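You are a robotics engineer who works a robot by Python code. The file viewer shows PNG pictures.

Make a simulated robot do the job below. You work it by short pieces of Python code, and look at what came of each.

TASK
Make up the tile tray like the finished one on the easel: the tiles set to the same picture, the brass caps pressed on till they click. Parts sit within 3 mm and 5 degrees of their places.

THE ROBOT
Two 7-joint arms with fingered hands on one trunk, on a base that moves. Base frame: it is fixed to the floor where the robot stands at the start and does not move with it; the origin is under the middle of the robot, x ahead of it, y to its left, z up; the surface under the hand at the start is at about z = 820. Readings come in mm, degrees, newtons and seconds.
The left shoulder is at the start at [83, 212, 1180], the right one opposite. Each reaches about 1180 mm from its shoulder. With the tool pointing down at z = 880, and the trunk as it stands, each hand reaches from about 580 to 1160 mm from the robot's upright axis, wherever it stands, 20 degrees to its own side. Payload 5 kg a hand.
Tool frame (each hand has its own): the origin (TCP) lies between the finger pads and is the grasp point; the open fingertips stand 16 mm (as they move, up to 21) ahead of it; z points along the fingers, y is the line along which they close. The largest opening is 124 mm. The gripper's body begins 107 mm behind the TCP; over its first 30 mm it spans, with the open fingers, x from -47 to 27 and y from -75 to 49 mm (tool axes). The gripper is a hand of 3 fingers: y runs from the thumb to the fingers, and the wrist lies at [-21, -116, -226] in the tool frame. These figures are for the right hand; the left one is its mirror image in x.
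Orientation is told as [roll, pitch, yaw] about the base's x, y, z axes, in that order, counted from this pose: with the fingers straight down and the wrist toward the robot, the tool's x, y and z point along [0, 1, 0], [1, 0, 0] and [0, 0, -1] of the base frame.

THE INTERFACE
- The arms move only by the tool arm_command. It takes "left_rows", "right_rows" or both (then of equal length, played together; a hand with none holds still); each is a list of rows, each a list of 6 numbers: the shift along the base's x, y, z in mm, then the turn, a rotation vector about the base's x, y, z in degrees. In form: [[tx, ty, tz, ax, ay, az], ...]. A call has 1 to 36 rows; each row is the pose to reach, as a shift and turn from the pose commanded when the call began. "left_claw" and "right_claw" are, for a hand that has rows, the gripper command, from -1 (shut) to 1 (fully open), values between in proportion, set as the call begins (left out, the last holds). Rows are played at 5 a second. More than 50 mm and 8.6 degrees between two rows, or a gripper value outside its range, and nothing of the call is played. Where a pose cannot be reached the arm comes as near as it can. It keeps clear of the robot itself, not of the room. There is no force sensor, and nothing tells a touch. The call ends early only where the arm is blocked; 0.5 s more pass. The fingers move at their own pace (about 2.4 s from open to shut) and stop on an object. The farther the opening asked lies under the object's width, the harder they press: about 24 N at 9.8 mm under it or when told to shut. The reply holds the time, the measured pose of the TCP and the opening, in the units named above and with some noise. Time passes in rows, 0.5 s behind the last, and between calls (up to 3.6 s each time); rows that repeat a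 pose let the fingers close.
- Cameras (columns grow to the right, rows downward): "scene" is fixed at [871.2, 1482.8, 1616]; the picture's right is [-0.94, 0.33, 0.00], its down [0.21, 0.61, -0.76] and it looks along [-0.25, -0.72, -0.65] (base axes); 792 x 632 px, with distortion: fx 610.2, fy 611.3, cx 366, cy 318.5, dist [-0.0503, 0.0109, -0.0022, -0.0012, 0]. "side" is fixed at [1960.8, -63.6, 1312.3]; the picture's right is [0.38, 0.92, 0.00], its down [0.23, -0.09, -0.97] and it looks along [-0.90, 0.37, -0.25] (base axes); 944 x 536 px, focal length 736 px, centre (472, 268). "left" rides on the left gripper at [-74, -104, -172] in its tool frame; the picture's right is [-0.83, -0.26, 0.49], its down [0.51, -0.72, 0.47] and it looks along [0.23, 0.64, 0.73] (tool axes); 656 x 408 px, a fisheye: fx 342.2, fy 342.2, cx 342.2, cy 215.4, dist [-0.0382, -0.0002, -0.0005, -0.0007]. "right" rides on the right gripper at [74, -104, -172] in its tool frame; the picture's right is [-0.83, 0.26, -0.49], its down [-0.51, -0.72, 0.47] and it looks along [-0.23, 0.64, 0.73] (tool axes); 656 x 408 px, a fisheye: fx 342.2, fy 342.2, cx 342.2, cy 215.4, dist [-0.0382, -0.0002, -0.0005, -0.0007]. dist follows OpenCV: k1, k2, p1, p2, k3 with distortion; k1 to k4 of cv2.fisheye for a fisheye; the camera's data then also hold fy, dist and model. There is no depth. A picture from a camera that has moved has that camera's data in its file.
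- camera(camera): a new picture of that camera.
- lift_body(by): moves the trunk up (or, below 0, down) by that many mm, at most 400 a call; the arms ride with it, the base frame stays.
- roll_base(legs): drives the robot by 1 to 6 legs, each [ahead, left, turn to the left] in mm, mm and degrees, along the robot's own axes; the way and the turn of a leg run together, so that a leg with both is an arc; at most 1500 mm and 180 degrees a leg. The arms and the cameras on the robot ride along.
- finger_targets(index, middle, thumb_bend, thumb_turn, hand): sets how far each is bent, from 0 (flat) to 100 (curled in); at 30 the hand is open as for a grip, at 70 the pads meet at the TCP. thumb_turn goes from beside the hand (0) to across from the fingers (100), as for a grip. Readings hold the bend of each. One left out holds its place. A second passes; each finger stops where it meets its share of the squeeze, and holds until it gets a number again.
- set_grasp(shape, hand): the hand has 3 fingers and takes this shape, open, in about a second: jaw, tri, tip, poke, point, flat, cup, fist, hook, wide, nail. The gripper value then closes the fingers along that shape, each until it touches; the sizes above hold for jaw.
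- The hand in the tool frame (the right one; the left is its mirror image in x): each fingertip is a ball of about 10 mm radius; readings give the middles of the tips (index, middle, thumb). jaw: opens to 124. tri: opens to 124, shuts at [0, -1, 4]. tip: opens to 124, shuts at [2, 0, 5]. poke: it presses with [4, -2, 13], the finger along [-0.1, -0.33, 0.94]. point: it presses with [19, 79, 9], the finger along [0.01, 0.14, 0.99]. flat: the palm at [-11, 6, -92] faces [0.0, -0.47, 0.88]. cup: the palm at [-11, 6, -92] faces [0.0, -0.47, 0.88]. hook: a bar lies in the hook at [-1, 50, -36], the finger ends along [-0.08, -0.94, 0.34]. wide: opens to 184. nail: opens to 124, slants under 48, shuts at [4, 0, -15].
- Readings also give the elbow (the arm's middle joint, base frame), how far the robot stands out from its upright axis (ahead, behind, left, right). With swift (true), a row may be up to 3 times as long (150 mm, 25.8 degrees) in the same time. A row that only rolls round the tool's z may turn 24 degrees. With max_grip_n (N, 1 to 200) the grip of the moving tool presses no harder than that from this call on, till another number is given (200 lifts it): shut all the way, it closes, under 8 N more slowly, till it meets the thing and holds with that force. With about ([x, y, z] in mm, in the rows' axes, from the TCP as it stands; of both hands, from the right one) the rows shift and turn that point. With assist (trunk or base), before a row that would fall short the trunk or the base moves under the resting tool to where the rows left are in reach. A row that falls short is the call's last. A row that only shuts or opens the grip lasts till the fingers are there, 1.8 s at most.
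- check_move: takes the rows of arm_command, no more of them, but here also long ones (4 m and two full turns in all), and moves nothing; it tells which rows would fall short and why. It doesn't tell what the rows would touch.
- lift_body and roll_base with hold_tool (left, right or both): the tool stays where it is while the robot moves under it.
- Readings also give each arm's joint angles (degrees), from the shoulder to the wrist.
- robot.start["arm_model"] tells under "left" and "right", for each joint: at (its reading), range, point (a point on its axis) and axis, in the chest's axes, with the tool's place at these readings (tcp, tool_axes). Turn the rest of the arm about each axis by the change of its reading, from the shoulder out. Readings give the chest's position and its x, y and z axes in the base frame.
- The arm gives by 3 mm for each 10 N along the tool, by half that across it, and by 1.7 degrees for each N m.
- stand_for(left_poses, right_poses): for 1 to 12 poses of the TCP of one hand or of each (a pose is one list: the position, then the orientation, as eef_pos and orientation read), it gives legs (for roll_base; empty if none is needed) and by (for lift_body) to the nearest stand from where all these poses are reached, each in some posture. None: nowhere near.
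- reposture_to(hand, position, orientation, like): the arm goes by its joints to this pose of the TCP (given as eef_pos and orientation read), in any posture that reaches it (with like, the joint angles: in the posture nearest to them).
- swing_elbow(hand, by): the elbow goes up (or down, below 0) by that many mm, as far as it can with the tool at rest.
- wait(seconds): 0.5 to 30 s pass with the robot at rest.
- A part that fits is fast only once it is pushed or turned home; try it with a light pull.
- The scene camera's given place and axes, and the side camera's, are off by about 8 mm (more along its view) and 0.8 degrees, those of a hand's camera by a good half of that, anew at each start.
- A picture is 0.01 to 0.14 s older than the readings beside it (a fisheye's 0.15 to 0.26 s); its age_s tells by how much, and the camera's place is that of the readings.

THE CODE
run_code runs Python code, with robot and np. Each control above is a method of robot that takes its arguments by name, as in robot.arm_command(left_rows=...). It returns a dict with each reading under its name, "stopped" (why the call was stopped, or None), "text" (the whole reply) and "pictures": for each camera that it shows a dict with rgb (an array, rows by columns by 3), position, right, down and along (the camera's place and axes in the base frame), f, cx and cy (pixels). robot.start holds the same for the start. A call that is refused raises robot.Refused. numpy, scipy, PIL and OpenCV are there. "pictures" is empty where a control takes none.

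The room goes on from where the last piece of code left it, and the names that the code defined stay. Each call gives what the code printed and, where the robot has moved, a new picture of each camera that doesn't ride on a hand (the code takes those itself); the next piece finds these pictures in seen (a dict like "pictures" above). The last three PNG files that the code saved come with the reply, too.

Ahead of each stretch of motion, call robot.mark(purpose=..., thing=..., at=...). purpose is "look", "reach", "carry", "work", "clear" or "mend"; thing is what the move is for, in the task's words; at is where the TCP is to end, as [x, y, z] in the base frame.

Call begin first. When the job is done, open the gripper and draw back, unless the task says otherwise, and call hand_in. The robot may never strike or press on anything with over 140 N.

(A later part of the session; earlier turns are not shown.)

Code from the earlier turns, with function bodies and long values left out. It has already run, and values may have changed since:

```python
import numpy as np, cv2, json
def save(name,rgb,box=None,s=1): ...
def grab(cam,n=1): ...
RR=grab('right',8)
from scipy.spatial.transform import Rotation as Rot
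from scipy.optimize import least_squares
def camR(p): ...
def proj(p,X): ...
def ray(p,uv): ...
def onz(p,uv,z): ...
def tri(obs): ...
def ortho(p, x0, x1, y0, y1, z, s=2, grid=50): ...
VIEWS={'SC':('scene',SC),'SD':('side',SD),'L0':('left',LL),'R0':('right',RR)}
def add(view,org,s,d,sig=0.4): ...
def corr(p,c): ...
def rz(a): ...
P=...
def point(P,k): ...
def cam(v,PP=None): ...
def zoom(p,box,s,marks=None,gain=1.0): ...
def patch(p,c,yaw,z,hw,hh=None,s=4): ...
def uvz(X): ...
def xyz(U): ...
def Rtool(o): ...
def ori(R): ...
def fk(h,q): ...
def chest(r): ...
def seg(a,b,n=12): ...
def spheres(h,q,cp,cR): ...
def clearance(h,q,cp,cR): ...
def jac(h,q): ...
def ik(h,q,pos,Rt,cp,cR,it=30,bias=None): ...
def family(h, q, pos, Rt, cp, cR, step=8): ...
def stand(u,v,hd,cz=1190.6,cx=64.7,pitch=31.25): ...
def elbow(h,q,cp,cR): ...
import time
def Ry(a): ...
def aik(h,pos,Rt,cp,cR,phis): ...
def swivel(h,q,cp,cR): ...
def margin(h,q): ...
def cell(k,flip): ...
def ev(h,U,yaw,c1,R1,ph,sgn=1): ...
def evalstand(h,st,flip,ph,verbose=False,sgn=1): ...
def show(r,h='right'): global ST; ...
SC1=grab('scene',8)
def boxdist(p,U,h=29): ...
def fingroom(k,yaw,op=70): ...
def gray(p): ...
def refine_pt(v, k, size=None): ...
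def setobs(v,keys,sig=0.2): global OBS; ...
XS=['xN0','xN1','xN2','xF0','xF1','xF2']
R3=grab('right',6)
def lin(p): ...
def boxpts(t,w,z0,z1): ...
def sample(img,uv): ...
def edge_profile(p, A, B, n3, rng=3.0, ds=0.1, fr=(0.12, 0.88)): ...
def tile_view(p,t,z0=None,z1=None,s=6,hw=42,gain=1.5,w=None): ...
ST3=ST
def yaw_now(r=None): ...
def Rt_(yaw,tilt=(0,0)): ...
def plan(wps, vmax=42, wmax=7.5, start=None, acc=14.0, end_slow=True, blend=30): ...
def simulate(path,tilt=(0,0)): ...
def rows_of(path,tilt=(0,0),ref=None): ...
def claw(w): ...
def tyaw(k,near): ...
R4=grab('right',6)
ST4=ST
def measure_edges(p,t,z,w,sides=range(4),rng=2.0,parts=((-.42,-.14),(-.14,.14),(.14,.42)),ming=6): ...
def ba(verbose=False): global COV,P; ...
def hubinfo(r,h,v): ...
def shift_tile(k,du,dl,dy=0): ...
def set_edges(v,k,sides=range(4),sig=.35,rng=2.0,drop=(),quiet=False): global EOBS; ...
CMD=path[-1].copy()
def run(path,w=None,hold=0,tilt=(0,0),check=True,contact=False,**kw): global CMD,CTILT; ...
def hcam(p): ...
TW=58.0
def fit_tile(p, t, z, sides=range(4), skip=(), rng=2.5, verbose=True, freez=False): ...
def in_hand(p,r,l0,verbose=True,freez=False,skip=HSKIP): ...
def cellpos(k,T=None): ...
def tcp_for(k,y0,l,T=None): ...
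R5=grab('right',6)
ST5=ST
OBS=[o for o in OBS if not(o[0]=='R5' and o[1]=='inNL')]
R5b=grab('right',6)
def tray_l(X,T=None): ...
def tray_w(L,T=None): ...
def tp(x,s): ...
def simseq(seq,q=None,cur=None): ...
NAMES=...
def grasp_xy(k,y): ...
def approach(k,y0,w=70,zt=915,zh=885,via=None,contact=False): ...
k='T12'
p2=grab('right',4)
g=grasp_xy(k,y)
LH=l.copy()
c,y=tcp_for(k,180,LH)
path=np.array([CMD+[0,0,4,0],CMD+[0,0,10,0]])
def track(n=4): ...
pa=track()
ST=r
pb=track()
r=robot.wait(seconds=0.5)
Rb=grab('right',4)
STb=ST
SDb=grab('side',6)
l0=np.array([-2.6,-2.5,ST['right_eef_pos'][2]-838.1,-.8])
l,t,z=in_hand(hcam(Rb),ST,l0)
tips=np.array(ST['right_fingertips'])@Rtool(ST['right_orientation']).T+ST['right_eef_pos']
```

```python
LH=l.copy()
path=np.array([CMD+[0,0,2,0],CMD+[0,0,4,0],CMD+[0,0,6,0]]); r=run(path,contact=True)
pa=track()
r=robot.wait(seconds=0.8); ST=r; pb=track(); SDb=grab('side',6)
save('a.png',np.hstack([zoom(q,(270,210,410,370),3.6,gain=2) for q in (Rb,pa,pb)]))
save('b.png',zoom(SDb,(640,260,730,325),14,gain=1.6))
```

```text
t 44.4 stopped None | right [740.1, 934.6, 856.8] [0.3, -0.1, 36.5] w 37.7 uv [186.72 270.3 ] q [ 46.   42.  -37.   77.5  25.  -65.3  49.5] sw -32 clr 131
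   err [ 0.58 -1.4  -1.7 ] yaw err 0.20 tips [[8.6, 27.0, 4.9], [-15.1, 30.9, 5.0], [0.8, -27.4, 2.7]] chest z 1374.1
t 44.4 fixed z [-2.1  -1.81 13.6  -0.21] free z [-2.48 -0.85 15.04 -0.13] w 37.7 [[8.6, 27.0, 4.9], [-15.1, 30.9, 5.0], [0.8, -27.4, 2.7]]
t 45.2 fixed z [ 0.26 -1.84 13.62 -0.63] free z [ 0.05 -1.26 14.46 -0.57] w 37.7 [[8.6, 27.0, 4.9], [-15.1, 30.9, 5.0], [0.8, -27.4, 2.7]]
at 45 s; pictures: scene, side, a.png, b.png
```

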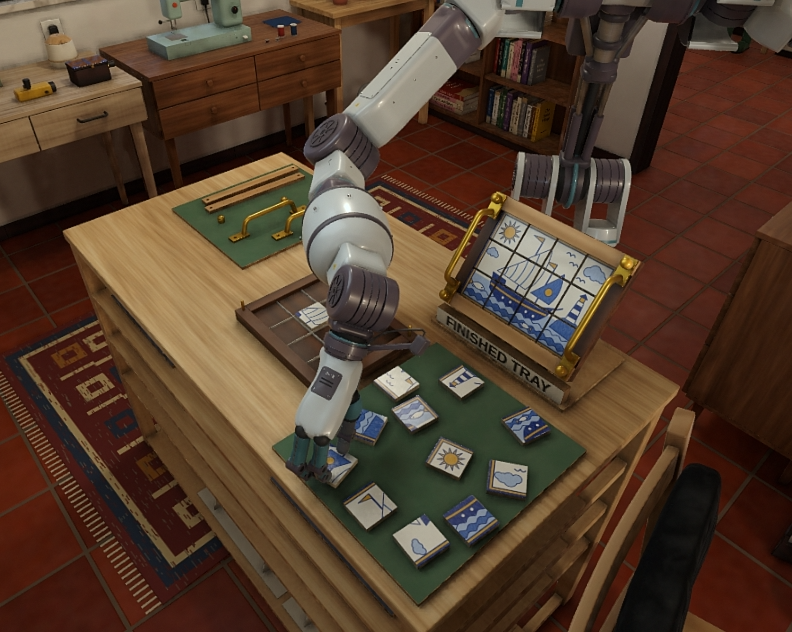

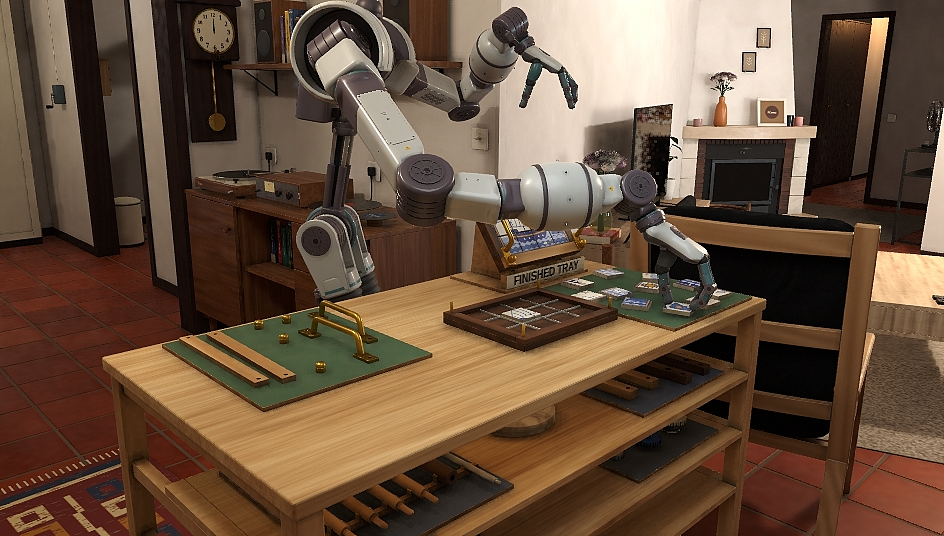

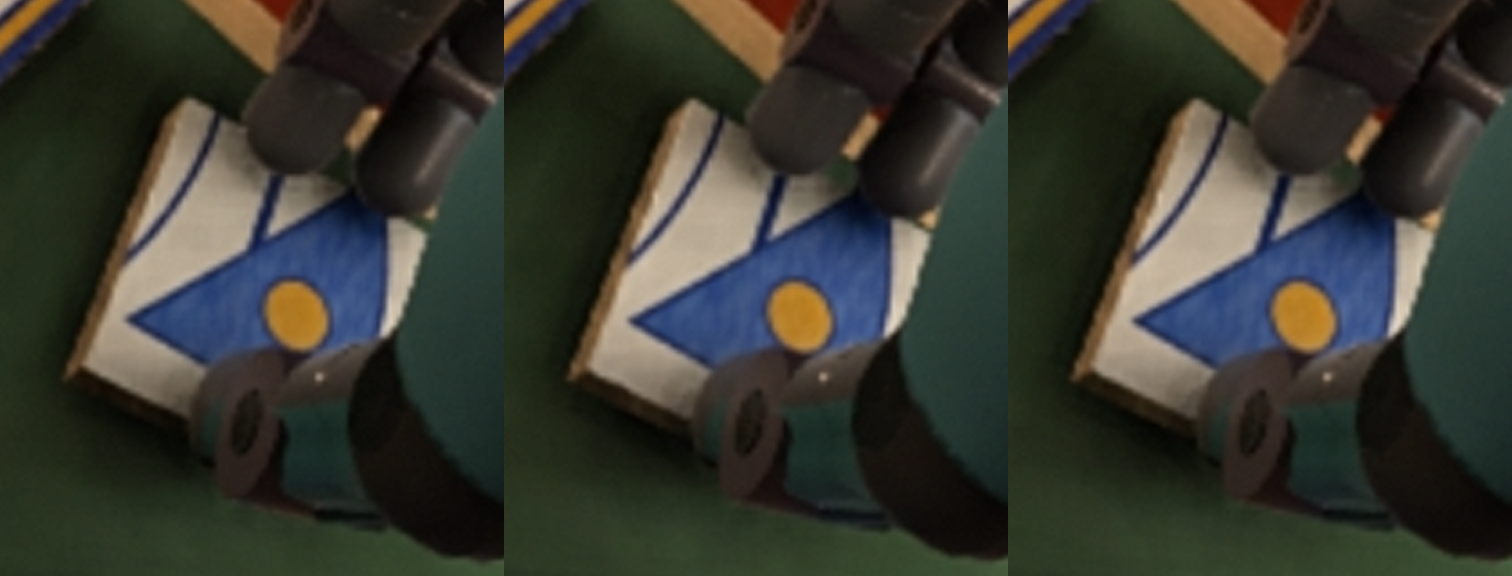

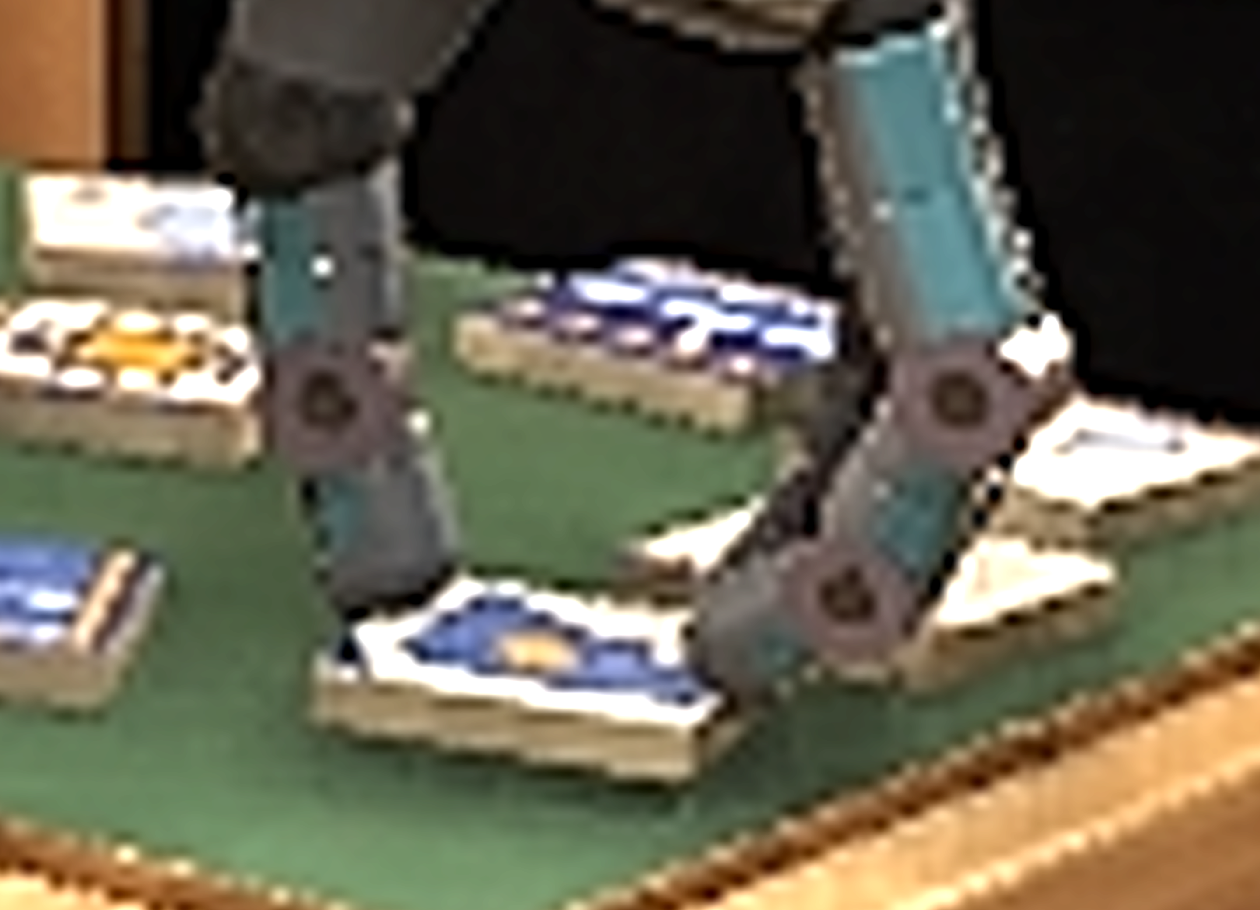

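```python
GA=np.arange(-27.5,27.6,.5); GAa,GAb=np.meshgrid(-GA,-GA,indexing='ij')   # a along tool y, b along tool x
def handmask(p,r):
    m=np.ones(p['rgb'].shape[:2],np.uint8)
    tips=np.array(r['right_fingertips'])@Rtool(r['right_orientation']).T+r['right_eef_pos']; uv=proj(hcam(p),tips)
    I=lambda x:tuple(int(round(a)) for a in x)
    for u in uv[:2]: cv2.circle(m,I(u),19,0,-1); cv2.line(m,I(u),I(u+[30,-40]),0,38)
    cv2.circle(m,I(uv[2]),25,0,-1); cv2.line(m,I(uv[2]+[8,-3]),(420,325),0,56)
    cv2.fillPoly(m,[np.array([(412,215),(392,250),(380,280),(372,320),(372,408),(656,408),(656,200)])],0)
    return m
def feat(I,m):
    L=np.log(np.clip(I,1,None)+8); w=cv2.GaussianBlur(m,(0,0),6)+1e-4
    F=L-cv2.GaussianBlur(L*m[...,None],(0,0),6)/w[...,None]
    w=cv2.GaussianBlur(m,(0,0),1)+1e-4
    return cv2.GaussianBlur(F*m[...,None],(0,0),1)/w[...,None]
def make_template(p,r,t,z):
    X=np.stack([GAa,GAb,0*GAa],-1)@rz(t[2]).T+[t[0],t[1],z]; uv=proj(hcam(p),X)
    return sample(p['rgb'].astype(np.float32),uv),(sample(handmask(p,r).astype(np.float32),uv)>.99).astype(np.float32)
def hand_pts(x,r,A,B):
    # x: tile top centre in the tool frame (3), yaw, tilt about its a and b axes
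    R=Rtool(r['right_orientation']); Lc=np.array([[0,1,0],[1,0,0],[0,0,-1.]]).T
    Rl=Lc@Rot.from_euler('xyz',[x[4],x[5],x[3]],degrees=True).as_matrix()
    return (np.stack([A,B,0*A],-1)@Rl.T+x[:3])@R.T+r['right_eef_pos']
def track6(p,r,tpl,x0,sz=1.5,st=1.5,show=None):
    pc=hcam(p); img=p['rgb'].astype(np.float32); hm=handmask(p,r).astype(np.float32); x0=np.array(x0,float); x=x0.copy()
    for it in range(2):
        m=tpl[1]*(sample(hm,proj(pc,hand_pts(x,r,GAa,GAb)))>.99); m=cv2.erode(m.astype(np.float32),np.ones((3,3))); FT=feat(tpl[0],m); mm=m[::2,::2]>0
        def f(x):
            F=feat(sample(img,proj(pc,hand_pts(x,r,GAa,GAb))),m)
            return np.r_[(F-FT)[::2,::2][mm].ravel()/.25,(x[2]-x0[2])/sz,x[4:]/st]
        def J(x):
            h=np.array([.15,.15,.2,.2,.4,.4]); return np.array([(f(x+np.eye(6)[i]*h[i])-f(x-np.eye(6)[i]*h[i]))/2/h[i] for i in range(6)]).T
        s=least_squares(f,x,jac=J,loss='soft_l1',f_scale=.5,max_nfev=25); x=s.x
    rms=np.sqrt(np.mean(s.fun**2))*.25; sd_=np.sqrt(np.diag(np.linalg.inv(s.jac.T@s.jac)))
    print('   hand pose',x,'sd',sd_,'rms %.3f of %.3f'%(rms,FT[m>0].std()))
    if show: save(show,np.clip(np.hstack([tpl[0]*(.5+.5*m[...,None]),sample(img,proj(pc,hand_pts(x,r,GAa,GAb)))*(.5+.5*m[...,None])])*2,0,255).astype(np.uint8),s=5)
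    return x,rms/FT[m>0].std()
ST7={'right_fingertips':[[7.6,43.4,4.7],[-15.9,45.1,5.2],[-0.1,-46.2,2.6]],'right_orientation':[-0.1,0.3,36.5],'right_eef_pos':[741.5,936.9,886.6]}
t7,z7=fit_tile(hcam(p2),P['T12'],838.0,skip=[(1,3),(1,4),(1,2),(2,3),(2,4),(2,2)],freez=True); print(t7,z7)
TPL=make_template(p2,ST7,t7,z7)
t0=time.time()
xa,_=track6(Rb,STb,TPL,[*LH,0,0]); xb,_=track6(pb,ST,TPL,xa,show='a.png'); print(time.time()-t0)
print(cv2.phaseCorrelate(gray(pa)[255:305,305:375].copy(),gray(pb)[255:305,305:375].copy()),cv2.phaseCorrelate(gray(Rb)[255:305,305:375].copy(),gray(pb)[255:305,305:375].copy()))
```

```text
edges 0:-0.1 1:-0.1 2:0.1 3:0.1 4:0.1 | 1:-0.6 | 0:-0.0 1:0.1 | 0:0.1 1:-0.0 2:0.0 3:-0.1 4:-0.1 z 837.2
[740.36 934.29  36.54] 837.1870043178568
   hand pose [-2.03 -0.62 15.08 -0.25  0.12  0.22] sd [0.25 0.4  0.67 0.12 0.61 0.41] rms 0.044 of 0.172
   hand pose [-2.51 -0.84 14.88 -0.25 -0.66  0.39] sd [0.24 0.39 0.64 0.13 0.7  0.43] rms 0.045 of 0.173
3.736212968826294
((-0.007988931029764501, -0.022911675593533687), 0.9960290140575833) ((-0.06329177591932478, 0.3371537189338021), 1.0239368240038553)
at 45 s; pictures: a.png
```

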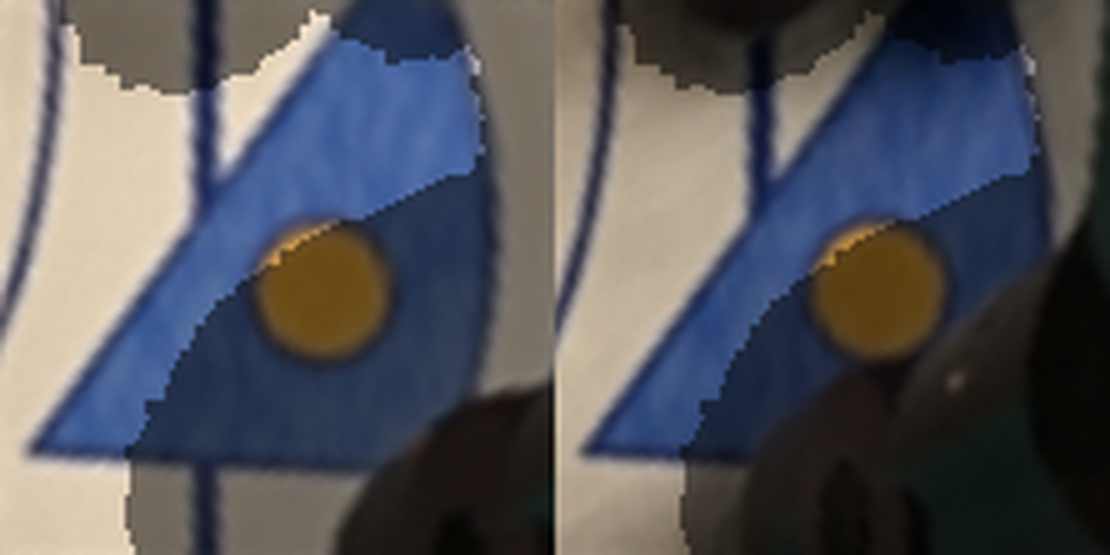

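```python
TW=57.8; ZT=838.0
t7,z7=fit_tile(hcam(p2),P['T12'],ZT,skip=[(1,3),(1,4),(1,2),(2,3),(2,4),(2,2)]); TPL=make_template(p2,ST7,t7,ZT)
xa,_=track6(Rb,STb,TPL,[*LH,0,0],sz=.3); XH,_=track6(pb,ST,TPL,xa,sz=.5)
def carry(k,y0,XH,zt=912,zh=874,via=None,hold=3):
    c,y=tcp_for(k,y0,XH); p0=CMD[:3].copy()
    path=plan([(np.r_[p0[:2],zt],CMD[3])]+(via or [])+[(c+[0,0,zt],y),(c+[0,0,zh],y)],start=CMD,acc=12,wmax=8.2); o=simulate(path)
    assert o[:,0].min()>10
    robot.mark(purpose='carry',thing=NAMES[k],at=[float(c[0]),float(c[1]),862.])
    return run(path,hold=hold,contact=True)
r=carry(k,180,XH)
H=grab('right',6); STH=ST
XH2,q=track6(H,ST,TPL,XH,sz=.5)
save('a.png',zoom(H,(60,110,440,408),4,gain=2,marks=proj(hcam(H),np.array([point(P,k_) for k_ in XS+['inNL','inNR','inFL','inFR']]))))
```

```text
edges 0:-0.1 1:-0.1 2:0.1 3:0.1 4:0.1 | 1:-0.6 | 0:-0.0 1:0.1 | 0:0.1 1:-0.0 2:0.0 3:-0.1 4:-0.1 z 838.0
   hand pose [-1.49 -1.42 13.7  -0.21  0.6   0.35] sd [0.13 0.21 0.33 0.12 0.49 0.39] rms 0.044 of 0.172
   hand pose [-2.06 -1.48 13.82 -0.22 -0.09  0.23] sd [0.18 0.28 0.46 0.12 0.56 0.42] rms 0.045 of 0.173
sim rows 26 min-norm: clr 135 mar 11 sw -32..-10 end -10 err 0.0002 | fixed swivel: clr -999 mar -999
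t 51.1 stopped None | right [646.8, 640.0, 871.1] [0.1, -0.2, -158.6] w 37.3 uv [-5.4  28.26] q [  41.4   61.5  -42.2   83.4   97.2 -103.5 -124.1] sw -11 clr 142
   err [-1.38 -1.8  -2.9 ] yaw err 0.25 tips [[8.6, 27.0, 4.9], [-15.1, 30.9, 5.0], [0.8, -27.4, 2.7]] chest z 1374.3
   hand pose [-5.08  0.38 13.83  0.16 -0.7   0.02] sd [0.16 0.25 0.41 0.12 0.55 0.47] rms 0.045 of 0.175
at 51 s; pictures: scene, side, a.png
```

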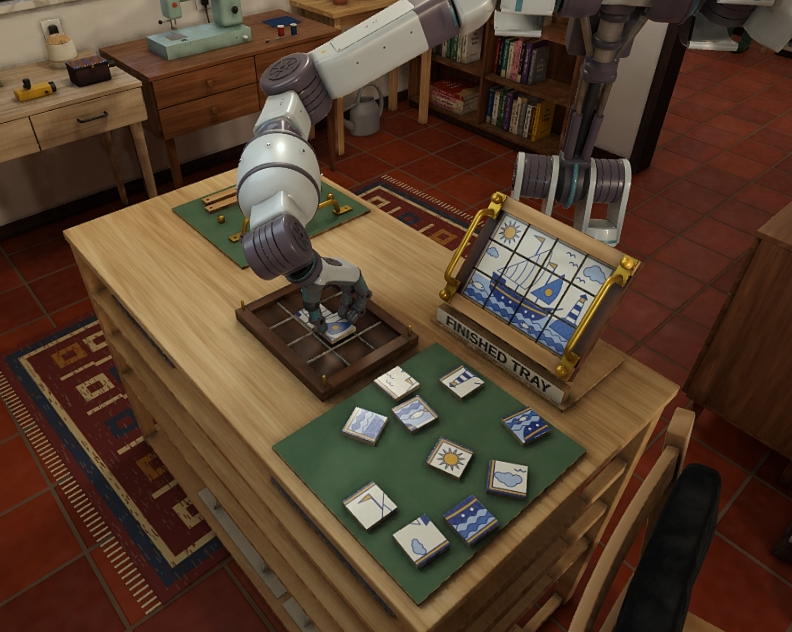

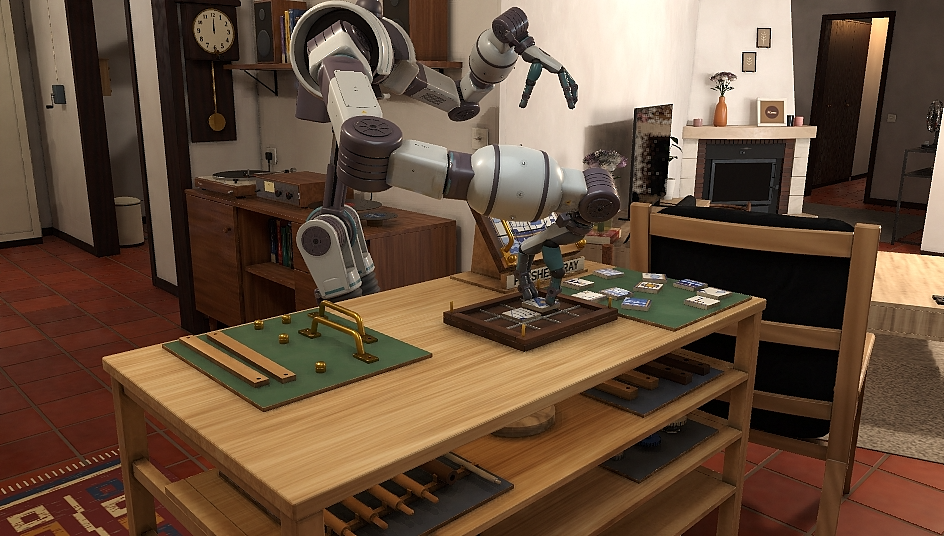

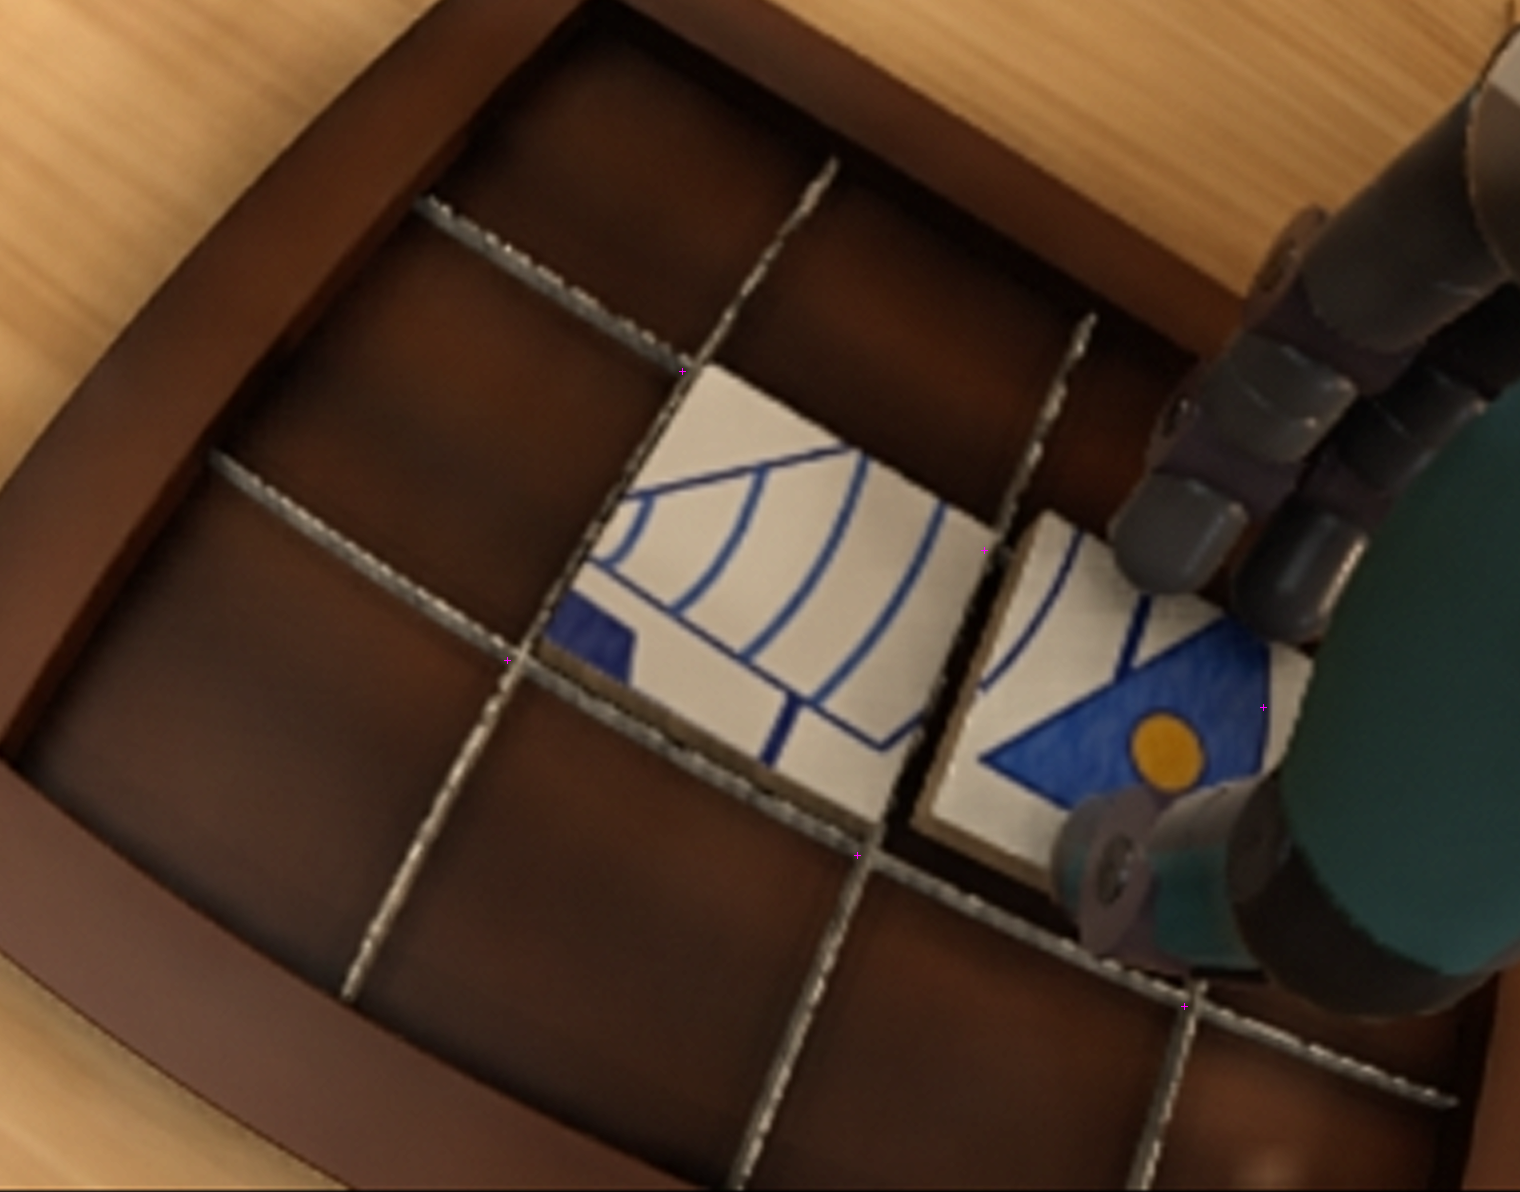

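```python
for nm,p_,r_ in [('R0',RR,robot.start),('R3',R3,ST3),('R4',R4,ST4),('R5',R5,ST5),('R7',p2,ST7),('Rb',Rb,STb),('H',H,STH)]:
    R=Rtool(r_['right_orientation']); d=p_['position']-r_['right_eef_pos']
    print(nm,r_['right_orientation'],d@R,p_['along']@R*100,p_['right']@R*100)
c1,R1=chest(STH); _,_,tq,Rq,_=fk('right',STH['right_joint angles']); print(tq@R1.T+c1,STH['right_eef_pos'],ori(R1@Rq))
for r_ in (robot.start,ST3,ST4,ST5,STb):
    c1,R1=chest(r_); _,_,tq,Rq,_=fk('right',r_['right_joint angles']); print(tq@R1.T+c1-r_['right_eef_pos'],ori(R1@Rq)-r_['right_orientation'])
print(STH['text'])
```

```text
R0 [0.0, 0.1, 0.0] [  74.4  -105.4  -170.82] [-23.19  64.2   73.08] [-83.    26.1  -49.29]
R3 [0.2, 0.0, 100.3] [  76.11 -103.97 -172.14] [-23.45  64.13  73.07] [-82.93  26.02 -49.45]
R4 [0.2, 0.1, 100.3] [  74.98 -103.66 -170.36] [-23.36  64.14  73.08] [-82.88  26.18 -49.46]
R5 [-0.4, -0.2, 110.4] [  73.3  -103.35 -172.98] [-23.36  64.1   73.11] [-82.92  26.13 -49.4 ]
R7 [-0.1, 0.3, 36.5] [  73.64 -106.03 -170.68] [-22.85  64.1   73.27] [-83.18  26.26 -48.91]
Rb [0.3, -0.1, 36.5] [  74.9  -104.92 -170.79] [-23.25  64.13  73.12] [-83.02  26.08 -49.27]
H [0.1, -0.2, -158.6] [  71.38 -103.76 -172.14] [-23.1   64.25  73.05] [-83.13  26.   -49.13]
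[645.91 640.57 871.07] [646.8, 640.0, 871.1] [   0.19   -0.27 -158.55]
[-1.76  1.13 -0.58] [-0.   -0.06  0.04]
[-1.53 -0.4  -0.79] [-0.12  0.03  0.06]
[-1.52  0.91 -0.16] [-0.08 -0.1  -0.03]
[-1.27  0.82 -0.34] [ 0.1  -0.01  0.03]
[-0.73  0.23  0.39] [-0.03  0.02 -0.05]
t: 51.1
left_eef_pos: [-22.5, 999.9, 1245.5]
left_orientation: [-0.1, -0.1, 63.2]
left_gripper_width: 123.5
left_shape: jaw
left_bend: [30.0, 30.0, 30.0, 97.0]
left_fingertips: [[-9.2, 71.5, 4.2], [16.0, 70.5, 4.3], [0.1, -72.7, 1.8]]
left_joint angles: [60.9, 61.0, -29.4, 136.6, 62.0, -102.0, 54.8]
left_elbow: [-473.3, 901.0, 1244.7]
right_eef_pos: [646.8, 640.0, 871.1]
right_orientation: [0.1, -0.2, -158.6]
right_gripper_width: 37.3
right_shape: jaw
right_bend: [59.0, 57.0, 59.0, 100.0]
right_fingertips: [[8.6, 27.0, 4.9], [-15.1, 30.9, 5.0], [0.8, -27.4, 2.7]]
right_joint angles: [41.4, 61.5, -42.2, 83.4, 97.2, -103.5, -124.1]
right_elbow: [609.0, 289.6, 1175.2]
right joints allow a turn about the tool's z of: [100.0, -60.0]
trunk travel left (down, up): [-554.0, 10.0]
robot x, y, heading: [-19.4, 420.3, 63.3]
stands out: [656.0, 260.0, 715.0, 711.0]
chest position: [-24.6, 413.3, 1374.3]
chest axes: [[0.4455, 0.8815, -0.1563], [-0.8925, 0.451, 0.0], [0.0705, 0.1395, 0.9877]]
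at 51 s; pictures: none, as the robot has not moved
```

```python
MOUNT_R=np.array([[-.8302,.2612,-.4925],[-.5076,-.7196,.4738],[-.2319,.6416,.7312]]); u_,s_,vt_=np.linalg.svd(MOUNT_R); MOUNT_R=u_@vt_
MOUNT_R=camR(RR)@Rtool(robot.start['right_orientation']); MOUNT_P=np.array([74.4,-104.3,-171.3])
def reposed(p,r,rot=True):
    q=dict(p); R=Rtool(r['right_orientation']); q['position']=np.array(r['right_eef_pos'])+R@MOUNT_P
    if rot: q['right'],q['down'],q['along']=MOUNT_R@R.T
    return q
VIEWS['H12']=('right',H); P['v_H12']=np.zeros(6)
add('H12',(60,110),4,dict(xN0=(697,368),xF0=(522,659),xF1=(869,855),xF2=(1195,1003),inNR=(605,-8),inFR=(0,765)),0.4)
OBS=[o for o in OBS if not(o[0]=='H12' and o[1] in('inNR','inFR'))]
RD={'R0':robot.start,'R2':{'right_eef_pos':[814.7,192.6,1100.4],'right_orientation':[0,0,99.9]},'R3':ST3,'R4':ST4,'R5':ST5,'R7':ST7,'H12':STH}
RAW={v:VIEWS[v][1] for v in RD}; Psave={k_:v.copy() for k_,v in P.items()}; res={}
for mode in ('raw','pos','both'):
    for v in RD: VIEWS[v]=('right',RAW[v] if mode=='raw' else reposed(RAW[v],RD[v],mode=='both'))
    P={k_:v.copy() for k_,v in Psave.items()}; print(mode); ba(); res[mode]=P
    print(np.array([P['v_'+v] for v in RD]))
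```

```text
raw
cost 162.2 n 799
tray [659.09 615.7   20.95] +- [0.26 0.23 0.05]
pitch [61.38] +- [0.08]
zt [823.32] +- [0.76]
zx [840.02] +- [0.59]
zr [846.73] +- [0.62]
zm [828.11] +- [0.67]
zT [838.28] +- [0.64]
tw [57.87] +- [0.09]
c_right [-4.31 -0.15  3.99 -0.35  0.02 -0.01] +- [0.42 0.43 0.43 0.06 0.06 0.05]
hub [44.22] +- [0.86]
[[-0.06  0.04 -0.1  -0.   -0.03  0.  ]
 [ 0.19  0.08 -0.13 -0.02  0.12  0.01]
 [ 0.24  0.14  0.2  -0.07  0.04 -0.05]
 [ 0.07 -0.38 -0.47  0.07 -0.03  0.11]
 [-0.27 -0.15  0.41  0.07 -0.06 -0.01]
 [ 0.21  0.12  0.22 -0.03  0.07 -0.03]
 [-0.54  0.09 -0.11 -0.02 -0.08 -0.01]]
pos
cost 160.4 n 799
tray [660.54 615.11  20.89] +- [0.25 0.24 0.06]
pitch [61.42] +- [0.08]
zt [822.67] +- [0.76]
zx [839.23] +- [0.58]
zr [846.13] +- [0.62]
zm [827.45] +- [0.66]
zT [837.7] +- [0.63]
tw [58.02] +- [0.09]
c_right [-3.43  1.04  4.15 -0.36  0.05  0.07] +- [0.41 0.44 0.43 0.06 0.06 0.05]
hub [44.04] +- [0.78]
[[-0.26  0.03  0.   -0.01 -0.05 -0.  ]
 [ 0.17  0.15 -0.27 -0.04  0.1   0.01]
 [-0.15 -0.08 -0.3  -0.01 -0.07  0.01]
 [-0.26 -0.51  0.1   0.08 -0.05  0.12]
 [ 0.45 -0.34  0.2   0.11  0.04 -0.04]
 [ 0.31  0.52  0.54 -0.09  0.12 -0.04]
 [-0.23  0.22 -0.17 -0.04 -0.05 -0.03]]
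both
cost 150.1 n 799
tray [660.45 615.12  20.89] +- [0.25 0.23 0.05]
pitch [61.41] +- [0.08]
zt [822.78] +- [0.76]
zx [839.31] +- [0.57]
zr [846.21] +- [0.61]
zm [827.47] +- [0.65]
zT [837.79] +- [0.62]
tw [58.] +- [0.09]
c_right [-3.46  0.88  4.14 -0.41  0.03  0.06] +- [0.41 0.43 0.42 0.06 0.05 0.05]
hub [43.99] +- [0.79]
[[-0.23 -0.02  0.03  0.02 -0.05  0.  ]
 [-0.01  0.05 -0.32 -0.02  0.    0.03]
 [ 0.08  0.04 -0.16 -0.06  0.03 -0.01]
 [-0.1  -0.26  0.15  0.05 -0.01  0.06]
 [ 0.73 -0.2   0.21  0.08  0.06 -0.05]
 [-0.01  0.48  0.2  -0.08  0.01 -0.01]
 [-0.26 -0.01 -0.1  -0.01 -0.05 -0.01]]
at 51 s; pictures: none, as the robot has not moved
```

```python
TW=58.0; ZT=837.6; ZR=846.3; ZD=841.0; PT=61.4
DIM=dict(ai=91.0,bi=121.9,ao=113.6,bo=144.4,dw=.75)
PLACED={'T11'}
def shot(n=4):
    p=grab('right',n); return reposed(p,ST)
def tray_segments(camloc):
    S=[]   # (kind, point, tangent, normal, half length, polarity, dim key)
    for ax,(ki,ko,kl) in enumerate([('ai','ao','bi'),('bi','bo','ai')]):
        e=np.eye(3)[ax]; t=np.eye(3)[1-ax]; L=DIM[kl]-4; n=int(2*L/16)
        for sg in (1,-1):
            for s in (np.arange(n)+.5)*2*L/n-L:
                S.append(('in',e*sg*DIM[ki]+t*s+[0,0,ZR],t,e*sg,L/n,0,ki)); S.append(('out',e*sg*DIM[ko]+t*s+[0,0,ZR],t,e*sg,L/n,0,ko))
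    occ=lambda r,c:'T%d%d'%(r,c) in PLACED
    for i in range(2):
        u=(i-.5)*PT; sg=np.sign(u-camloc[0])
        for c in range(4):
            if occ(i,c) or occ(i+1,c): continue
            for s in (-17,0,17): S.append(('div',np.array([u+sg*DIM['dw'],(c-1.5)*PT+s,ZD]),np.eye(3)[1],np.eye(3)[0]*sg,8,-1,'dw'))
    for i in range(3):
        v=(i-1)*PT; sg=np.sign(v-camloc[1])
        for r_ in range(3):
            if occ(r_,i) or occ(r_,i+1): continue
            for s in (-17,0,17): S.append(('div',np.array([(r_-1)*PT+s,v+sg*DIM['dw'],ZD]),np.eye(3)[0],np.eye(3)[1]*sg,8,-1,'dw'))
    return S
def tray_meas(p,r,T,extra=None,pc=None):
    pc=pc or hcam(p); img=np.log(p['rgb'].astype(np.float32)+10); hm=handmask(p,r) if r else np.ones(img.shape[:2],np.uint8)
    hm[p['rgb'].max(2)<4]=0; hm[:3]=0; hm[-3:]=0; hm[:,:3]=0; hm[:,-3:]=0
    if extra is not None:
        for E_ in (extra if isinstance(extra,list) else [extra]): cv2.fillConvexPoly(hm,cv2.convexHull(proj(pc,E_).astype(np.int32)),0)
    hm=hm.astype(np.float32); d=np.arange(-6,6.01,.1); out=[]
    for kind,X,t,n,hl,pol,key in tray_segments(tray_l(pc['position'],T)):
        W=tray_w(X+t*np.linspace(-hl,hl,14)[:,None,None]+n*d[None,:,None],T); uv=proj(pc,W)
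        if sample(hm,uv[:,25:-25]).min()<.98: continue
        pr=cv2.GaussianBlur(sample(img,uv).mean(0),(1,0),0,sigmaY=2); G=np.gradient(pr,axis=0)*10
        g=np.linalg.norm(G,axis=1) if pol==0 else np.clip(pol*G[:,2]*1.5,0,None)
        out.append((kind,X,t,n,key,g,np.linalg.norm(uv[7,70]-uv[7,50])/2))
    return d,out
def fit_tray(p,r,T=None,extra=None,pc=None,verbose=True,srch=4.,near=None):
    T=np.array(P['tray'] if T is None else T,float); d,M=tray_meas(p,r,T,extra,pc); pc=pc or hcam(p)
    best=None; gs=np.arange(-srch,srch+.01,.25)
    for dy in (-.4,0,.4):
        Sx=np.zeros((len(gs),len(gs)))
        for kind,X,t,n,key,g,sc_ in M:
            off=n[0]*gs[:,None]+n[1]*gs[None,:]+np.radians(dy)*(n[1]*X[0]-n[0]*X[1]); Sx+=np.interp(off,d,np.minimum(g,.8))
        i,j=np.unravel_index(Sx.argmax(),Sx.shape)
        if best is None or Sx[i,j]>best[0]: best=(Sx[i,j],gs[i],gs[j],dy)
    x=np.array([*best[1:],0.]); cl=tray_l(pc['position'],T); A=[];bb=[];w=[];info=[]
    for kind,X,t,n,key,g,sc_ in M:
        a=np.array([n[0],n[1],np.radians(n[1]*X[0]-n[0]*X[1]),((X-cl)@n)/(cl[2]-X[2])]); o=a@x
        m=np.abs(d-o)<1.3; j=np.argmax(np.where(m,g,-1))
        if abs(d[j]-o)>1.15 or g[j]<.12 or j<9 or j>len(d)-10: continue
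        sl=slice(j-8,j+9); ww=np.clip(g[sl]-g[j]*.75,0,None); A.append(a); bb.append((ww*d[sl]).sum()/ww.sum()); w.append(min(sc_,1.5)/.3*min(1,g[j]/.3)); info.append((kind,key,int(n.sum()),X))
    A=np.array(A); bb=np.array(bb); w=np.array(w)
    if near is not None: w=w/np.sqrt(1+(np.array([np.linalg.norm((i[3]-near)[:2]) for i in info])/90)**2)
    s=least_squares(lambda x:np.r_[(A@x-bb)*w,x[2]/.3,x[3]/.5],x,loss='soft_l1'); x=s.x; rr=bb-A@x
    if verbose:
        G={}
        for i,e in zip(info,rr): G.setdefault((i[1],i[2]),[]).append(e)
        print('   tray shift',x,'|',' '.join('%s%+d:%.2f(%d)'%(k_[0],k_[1],np.median(v),len(v)) for k_,v in sorted(G.items())))
    return np.r_[tray_w([x[0],x[1],0],T)[:2],T[2]+x[2]],x[3]
Hr=reposed(H,STH); R5r=reposed(R5b,ST5); R3r=reposed(R3,ST3)
t7,z7=fit_tile(hcam(reposed(p2,ST7)),P['T12'],ZT,skip=[(1,3),(1,4),(1,2),(2,3),(2,4),(2,2)]); TPL=make_template(reposed(p2,ST7),ST7,t7,ZT)
xa,_=track6(reposed(Rb,STb),STb,TPL,[-1.5,-1.4,851.7-ZT,0,0,0],sz=.3); XH,_=track6(Hr,STH,TPL,xa,sz=.5)
def held_box(x,r):
    T_=hand_pts(x,r,np.array([31,31,-31,-31.]),np.array([31,-31,-31,31.])); return np.vstack([T_,T_-[0,0,11]])
fit_tray(Hr,STH,extra=held_box(XH,STH)); fit_tray(R5r,ST5); PLACED=set(); fit_tray(R3r,ST3); fit_tray(VIEWS['R2'][1],None); fit_tray(SC1,None,pc=cam('SC')); PLACED={'T11'}
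```

```text
edges 0:-0.0 1:-0.0 2:0.1 3:0.1 4:0.1 | 1:-0.4 | 0:0.1 1:0.2 | 0:0.1 1:-0.1 2:0.0 3:-0.1 4:-0.0 z 837.6
   hand pose [-2.76 -0.73 14.25 -0.06  0.73  0.44] sd [0.16 0.26 0.41 0.12 0.54 0.4 ] rms 0.037 of 0.173
   hand pose [-3.01 -0.76 15.18  0.33  0.    0.17] sd [0.24 0.38 0.64 0.11 0.55 0.39] rms 0.048 of 0.173
   tray shift [-0.11  0.23  0.09  0.08] | ai-1:0.12(7) ai+1:0.07(5) ao-1:0.05(8) ao+1:0.36(3) bi-1:-0.19(9) bo-1:-0.02(10) dw-1:0.13(12) dw+1:-0.19(5)
   tray shift [-0.77 -1.04 -0.07 -0.49] | ai-1:-0.10(14) ao-1:0.51(12) bi-1:-0.34(2) bi+1:-0.54(6) bo+1:0.72(6) dw+1:0.01(19)
   tray shift [-0.51  0.23  0.09  1.6 ] | ai-1:-0.17(14) ai+1:0.24(14) ao-1:0.25(14) ao+1:0.31(12) bi-1:-0.06(10) bi+1:-0.84(10) bo-1:0.83(2) dw-1:0.34(24) dw+1:0.16(27)
   tray shift [ 0.15 -0.82  0.05 -0.04] | ai-1:0.89(9) ai+1:-0.34(13) ao-1:0.87(1) ao+1:-0.13(12) bi+1:-0.45(4) bo-1:0.35(10) dw+1:0.75(34)
   tray shift [1.95 2.81 0.05 2.56] | ai-1:-0.28(14) ai+1:0.40(6) ao-1:0.57(13) ao+1:0.39(14) bi-1:-0.47(10) bi+1:-0.15(2) bo-1:0.24(10) bo+1:0.30(10) dw-1:0.28(49)
at 51 s; pictures: none, as the robot has not moved
```

```python
def align(k,y0,p,xprev,sz=.12):
    x,q=track6(p,ST,TPL,xprev,sz=sz,st=.6)
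    cl=tray_l(cellpos(k)); T,dz=fit_tray(p,ST,extra=held_box(x,ST),near=cl)
    W=hand_pts(x,ST,np.array([0.,20]),np.array([0.,0])); L=tray_l(W,T)
    e=L[0,:2]-cl[:2]; dirn=L[1]-L[0]; ey=(np.degrees(np.arctan2(dirn[1],dirn[0]))-y0+180)%360-180; h=L[0,2]-dz-ZR
    print('   >> off cell',e,'yaw %.2f'%ey,'top above rim %.1f'%h,'match %.2f'%q)
    return x,e,ey,h,q
def bias(k):
    r_,c_=int(k[1]),int(k[2]); return np.array([{0:.15,1:0,2:-.15}[r_],{0:.2,1:0,2:0,3:-.2}[c_]])
def adjust(k,e,ey,dz,n=3,hold=2,w=None,**kw):
    d=rz(P['tray'][2])@np.r_[bias(k)-e,0]
    fr=[(1,.25),(1,.65),(1,1)] if n==3 else [(1,(i+1)/n) for i in range(n)]
    path=np.array([CMD+np.r_[d[:2]*a,dz*b,-ey*a] for a,b in fr])
    return run(path,hold=hold,contact=True,check=False,w=w,**kw)
xa[2]+=.2
XH,e,ey,h,q=align(k,180,Hr,xa)
r=adjust(k,e,ey,6.2-h)
H2=shot(); XH,e,ey,h,q=align(k,180,H2,XH)
save('a.png',zoom(H2,(220,190,420,390),6,gain=2))
```

```text
hand pose [-2.75 -1.14 14.5   0.37  0.44  0.21] sd [0.08 0.12 0.17 0.11 0.38 0.35] rms 0.048 of 0.173
   tray shift [-0.16  0.18  0.09  0.02] | ai-1:0.14(7) ai+1:0.11(5) ao-1:0.08(8) ao+1:0.40(3) bi-1:-0.22(9) bo-1:-0.04(10) dw-1:0.08(12) dw+1:-0.12(5)
   >> off cell [-2.6  -0.03] yaw 0.78 top above rim 10.3 match 0.28
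t 52.2 stopped None | right [649.5, 640.4, 866.6] [0.2, -0.2, -159.6] w 37.3 uv [-2.74 27.67] q [  41.3   61.3  -42.1   82.4   97.2 -103.1 -124. ] sw -11 clr 146
   err [-1.11 -2.36 -3.33] yaw err 0.02 tips [[8.6, 27.0, 4.9], [-15.1, 30.9, 5.0], [0.8, -27.4, 2.7]] chest z 1374.3
   hand pose [-2.75 -1.14 14.5   0.37  0.44  0.21] sd [0.06 0.1  0.12 0.11 0.38 0.35] rms 0.047 of 0.173
   tray shift [-0.78 -0.17  0.08 -0.32] | ai-1:0.04(7) ai+1:0.06(6) ao-1:0.02(9) ao+1:0.45(3) bi-1:-0.18(9) bo-1:-0.02(10) dw-1:0.05(12) dw+1:-0.10(5)
   >> off cell [ 0.72 -0.32] yaw -0.20 top above rim 6.1 match 0.27
at 52 s; pictures: scene, side, a.png
```

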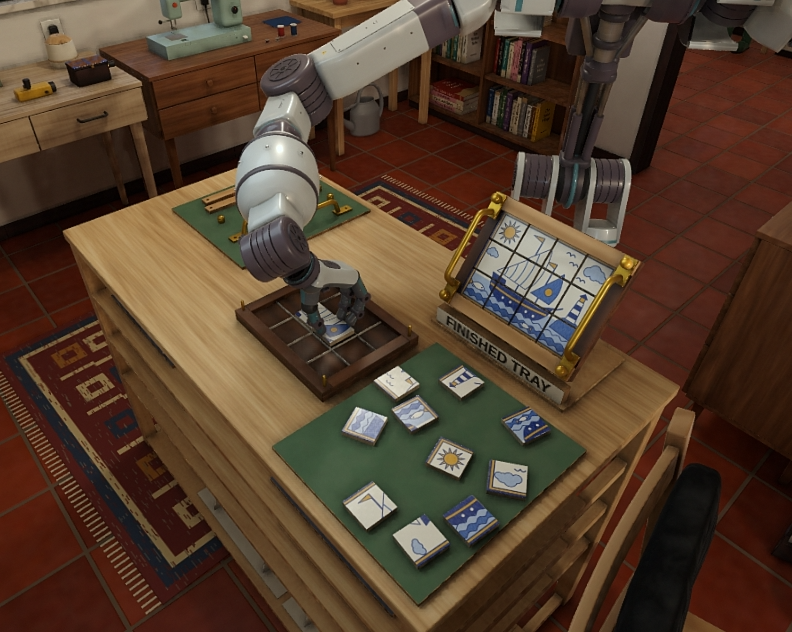

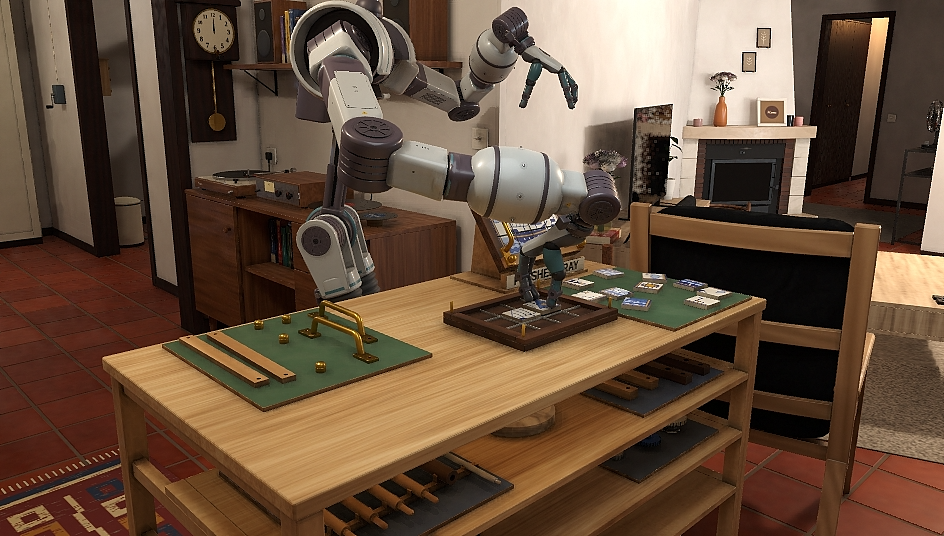

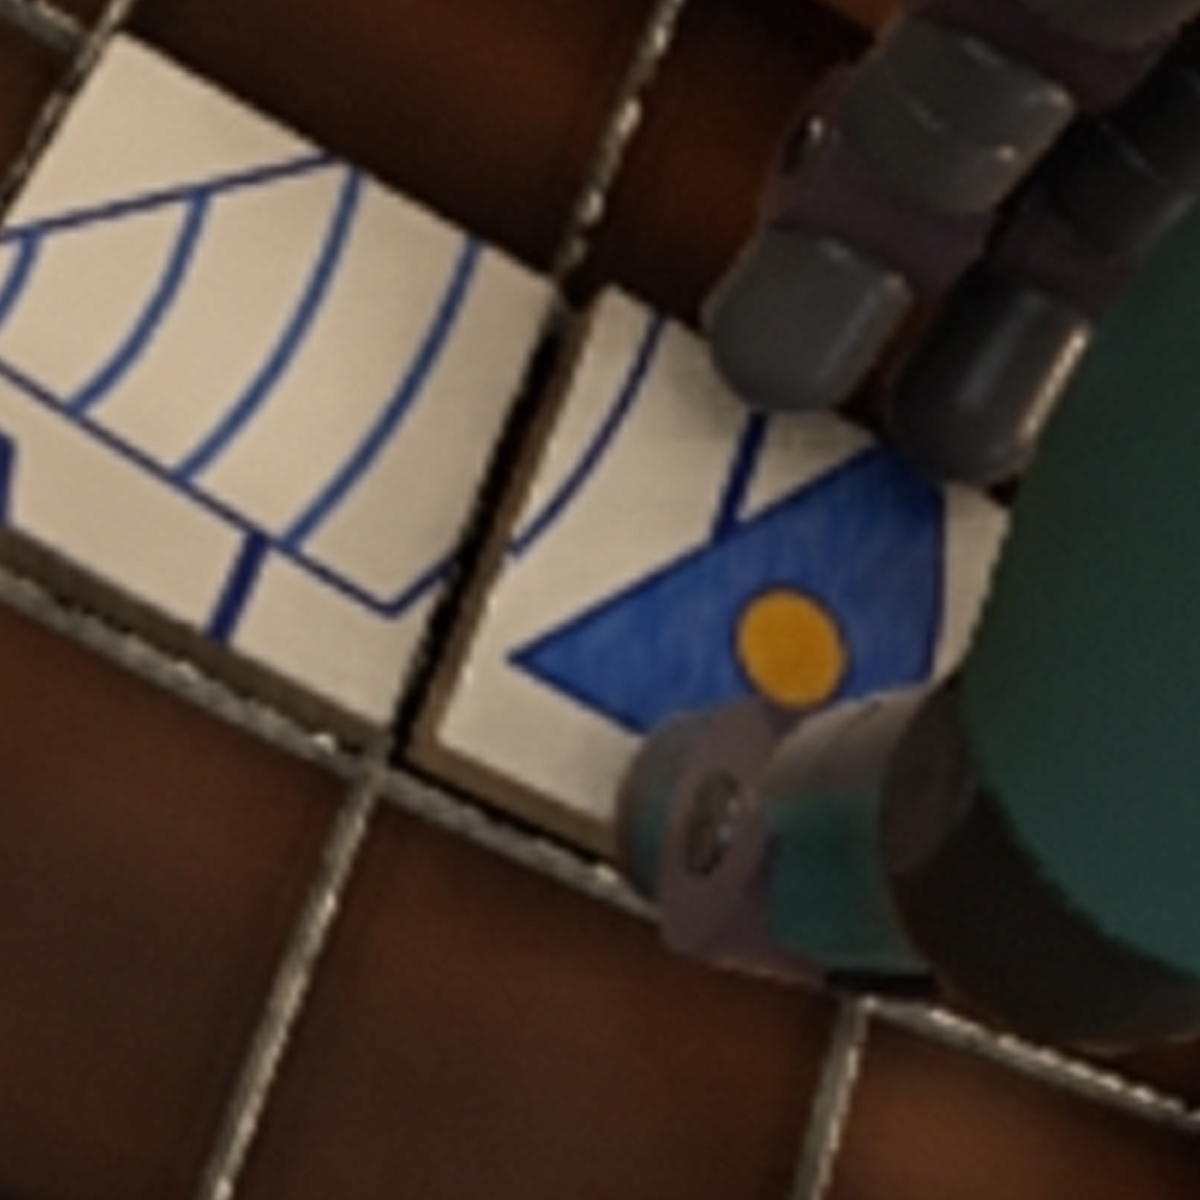

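```python
r=adjust(k,e*.8,ey*.8,0.3-h,n=3,hold=1)
H3=shot(); XH,e,ey,h,q=align(k,180,H3,XH,sz=.4)
save('a.png',zoom(H3,(220,190,420,390),6,gain=2))
```

```text
t 53.1 stopped None | right [650.8, 641.6, 862.8] [0.2, -0.3, -159.6] w 37.3 uv [-1.1  28.33] q [  41.1   61.   -42.2   82.2   96.9 -102.8 -124.2] sw -11 clr 144
   err [ 0.82 -1.19 -1.32] yaw err -0.14 tips [[8.6, 27.0, 4.9], [-15.1, 30.9, 5.0], [0.8, -27.4, 2.7]] chest z 1374.3
   hand pose [-2.94 -0.86 15.    0.35  0.14  0.16] sd [0.21 0.34 0.58 0.11 0.45 0.35] rms 0.046 of 0.173
   tray shift [ 1.5  -0.12  0.09 -0.73] | ai-1:0.04(8) ai+1:0.07(6) ao-1:0.15(9) ao+1:0.39(3) bi-1:-0.25(9) bo-1:-0.07(10) dw-1:0.04(12) dw+1:-0.16(6)
   >> off cell [-0.23  0.47] yaw -0.23 top above rim 2.2 match 0.27
at 53 s; pictures: scene, side, a.png
```

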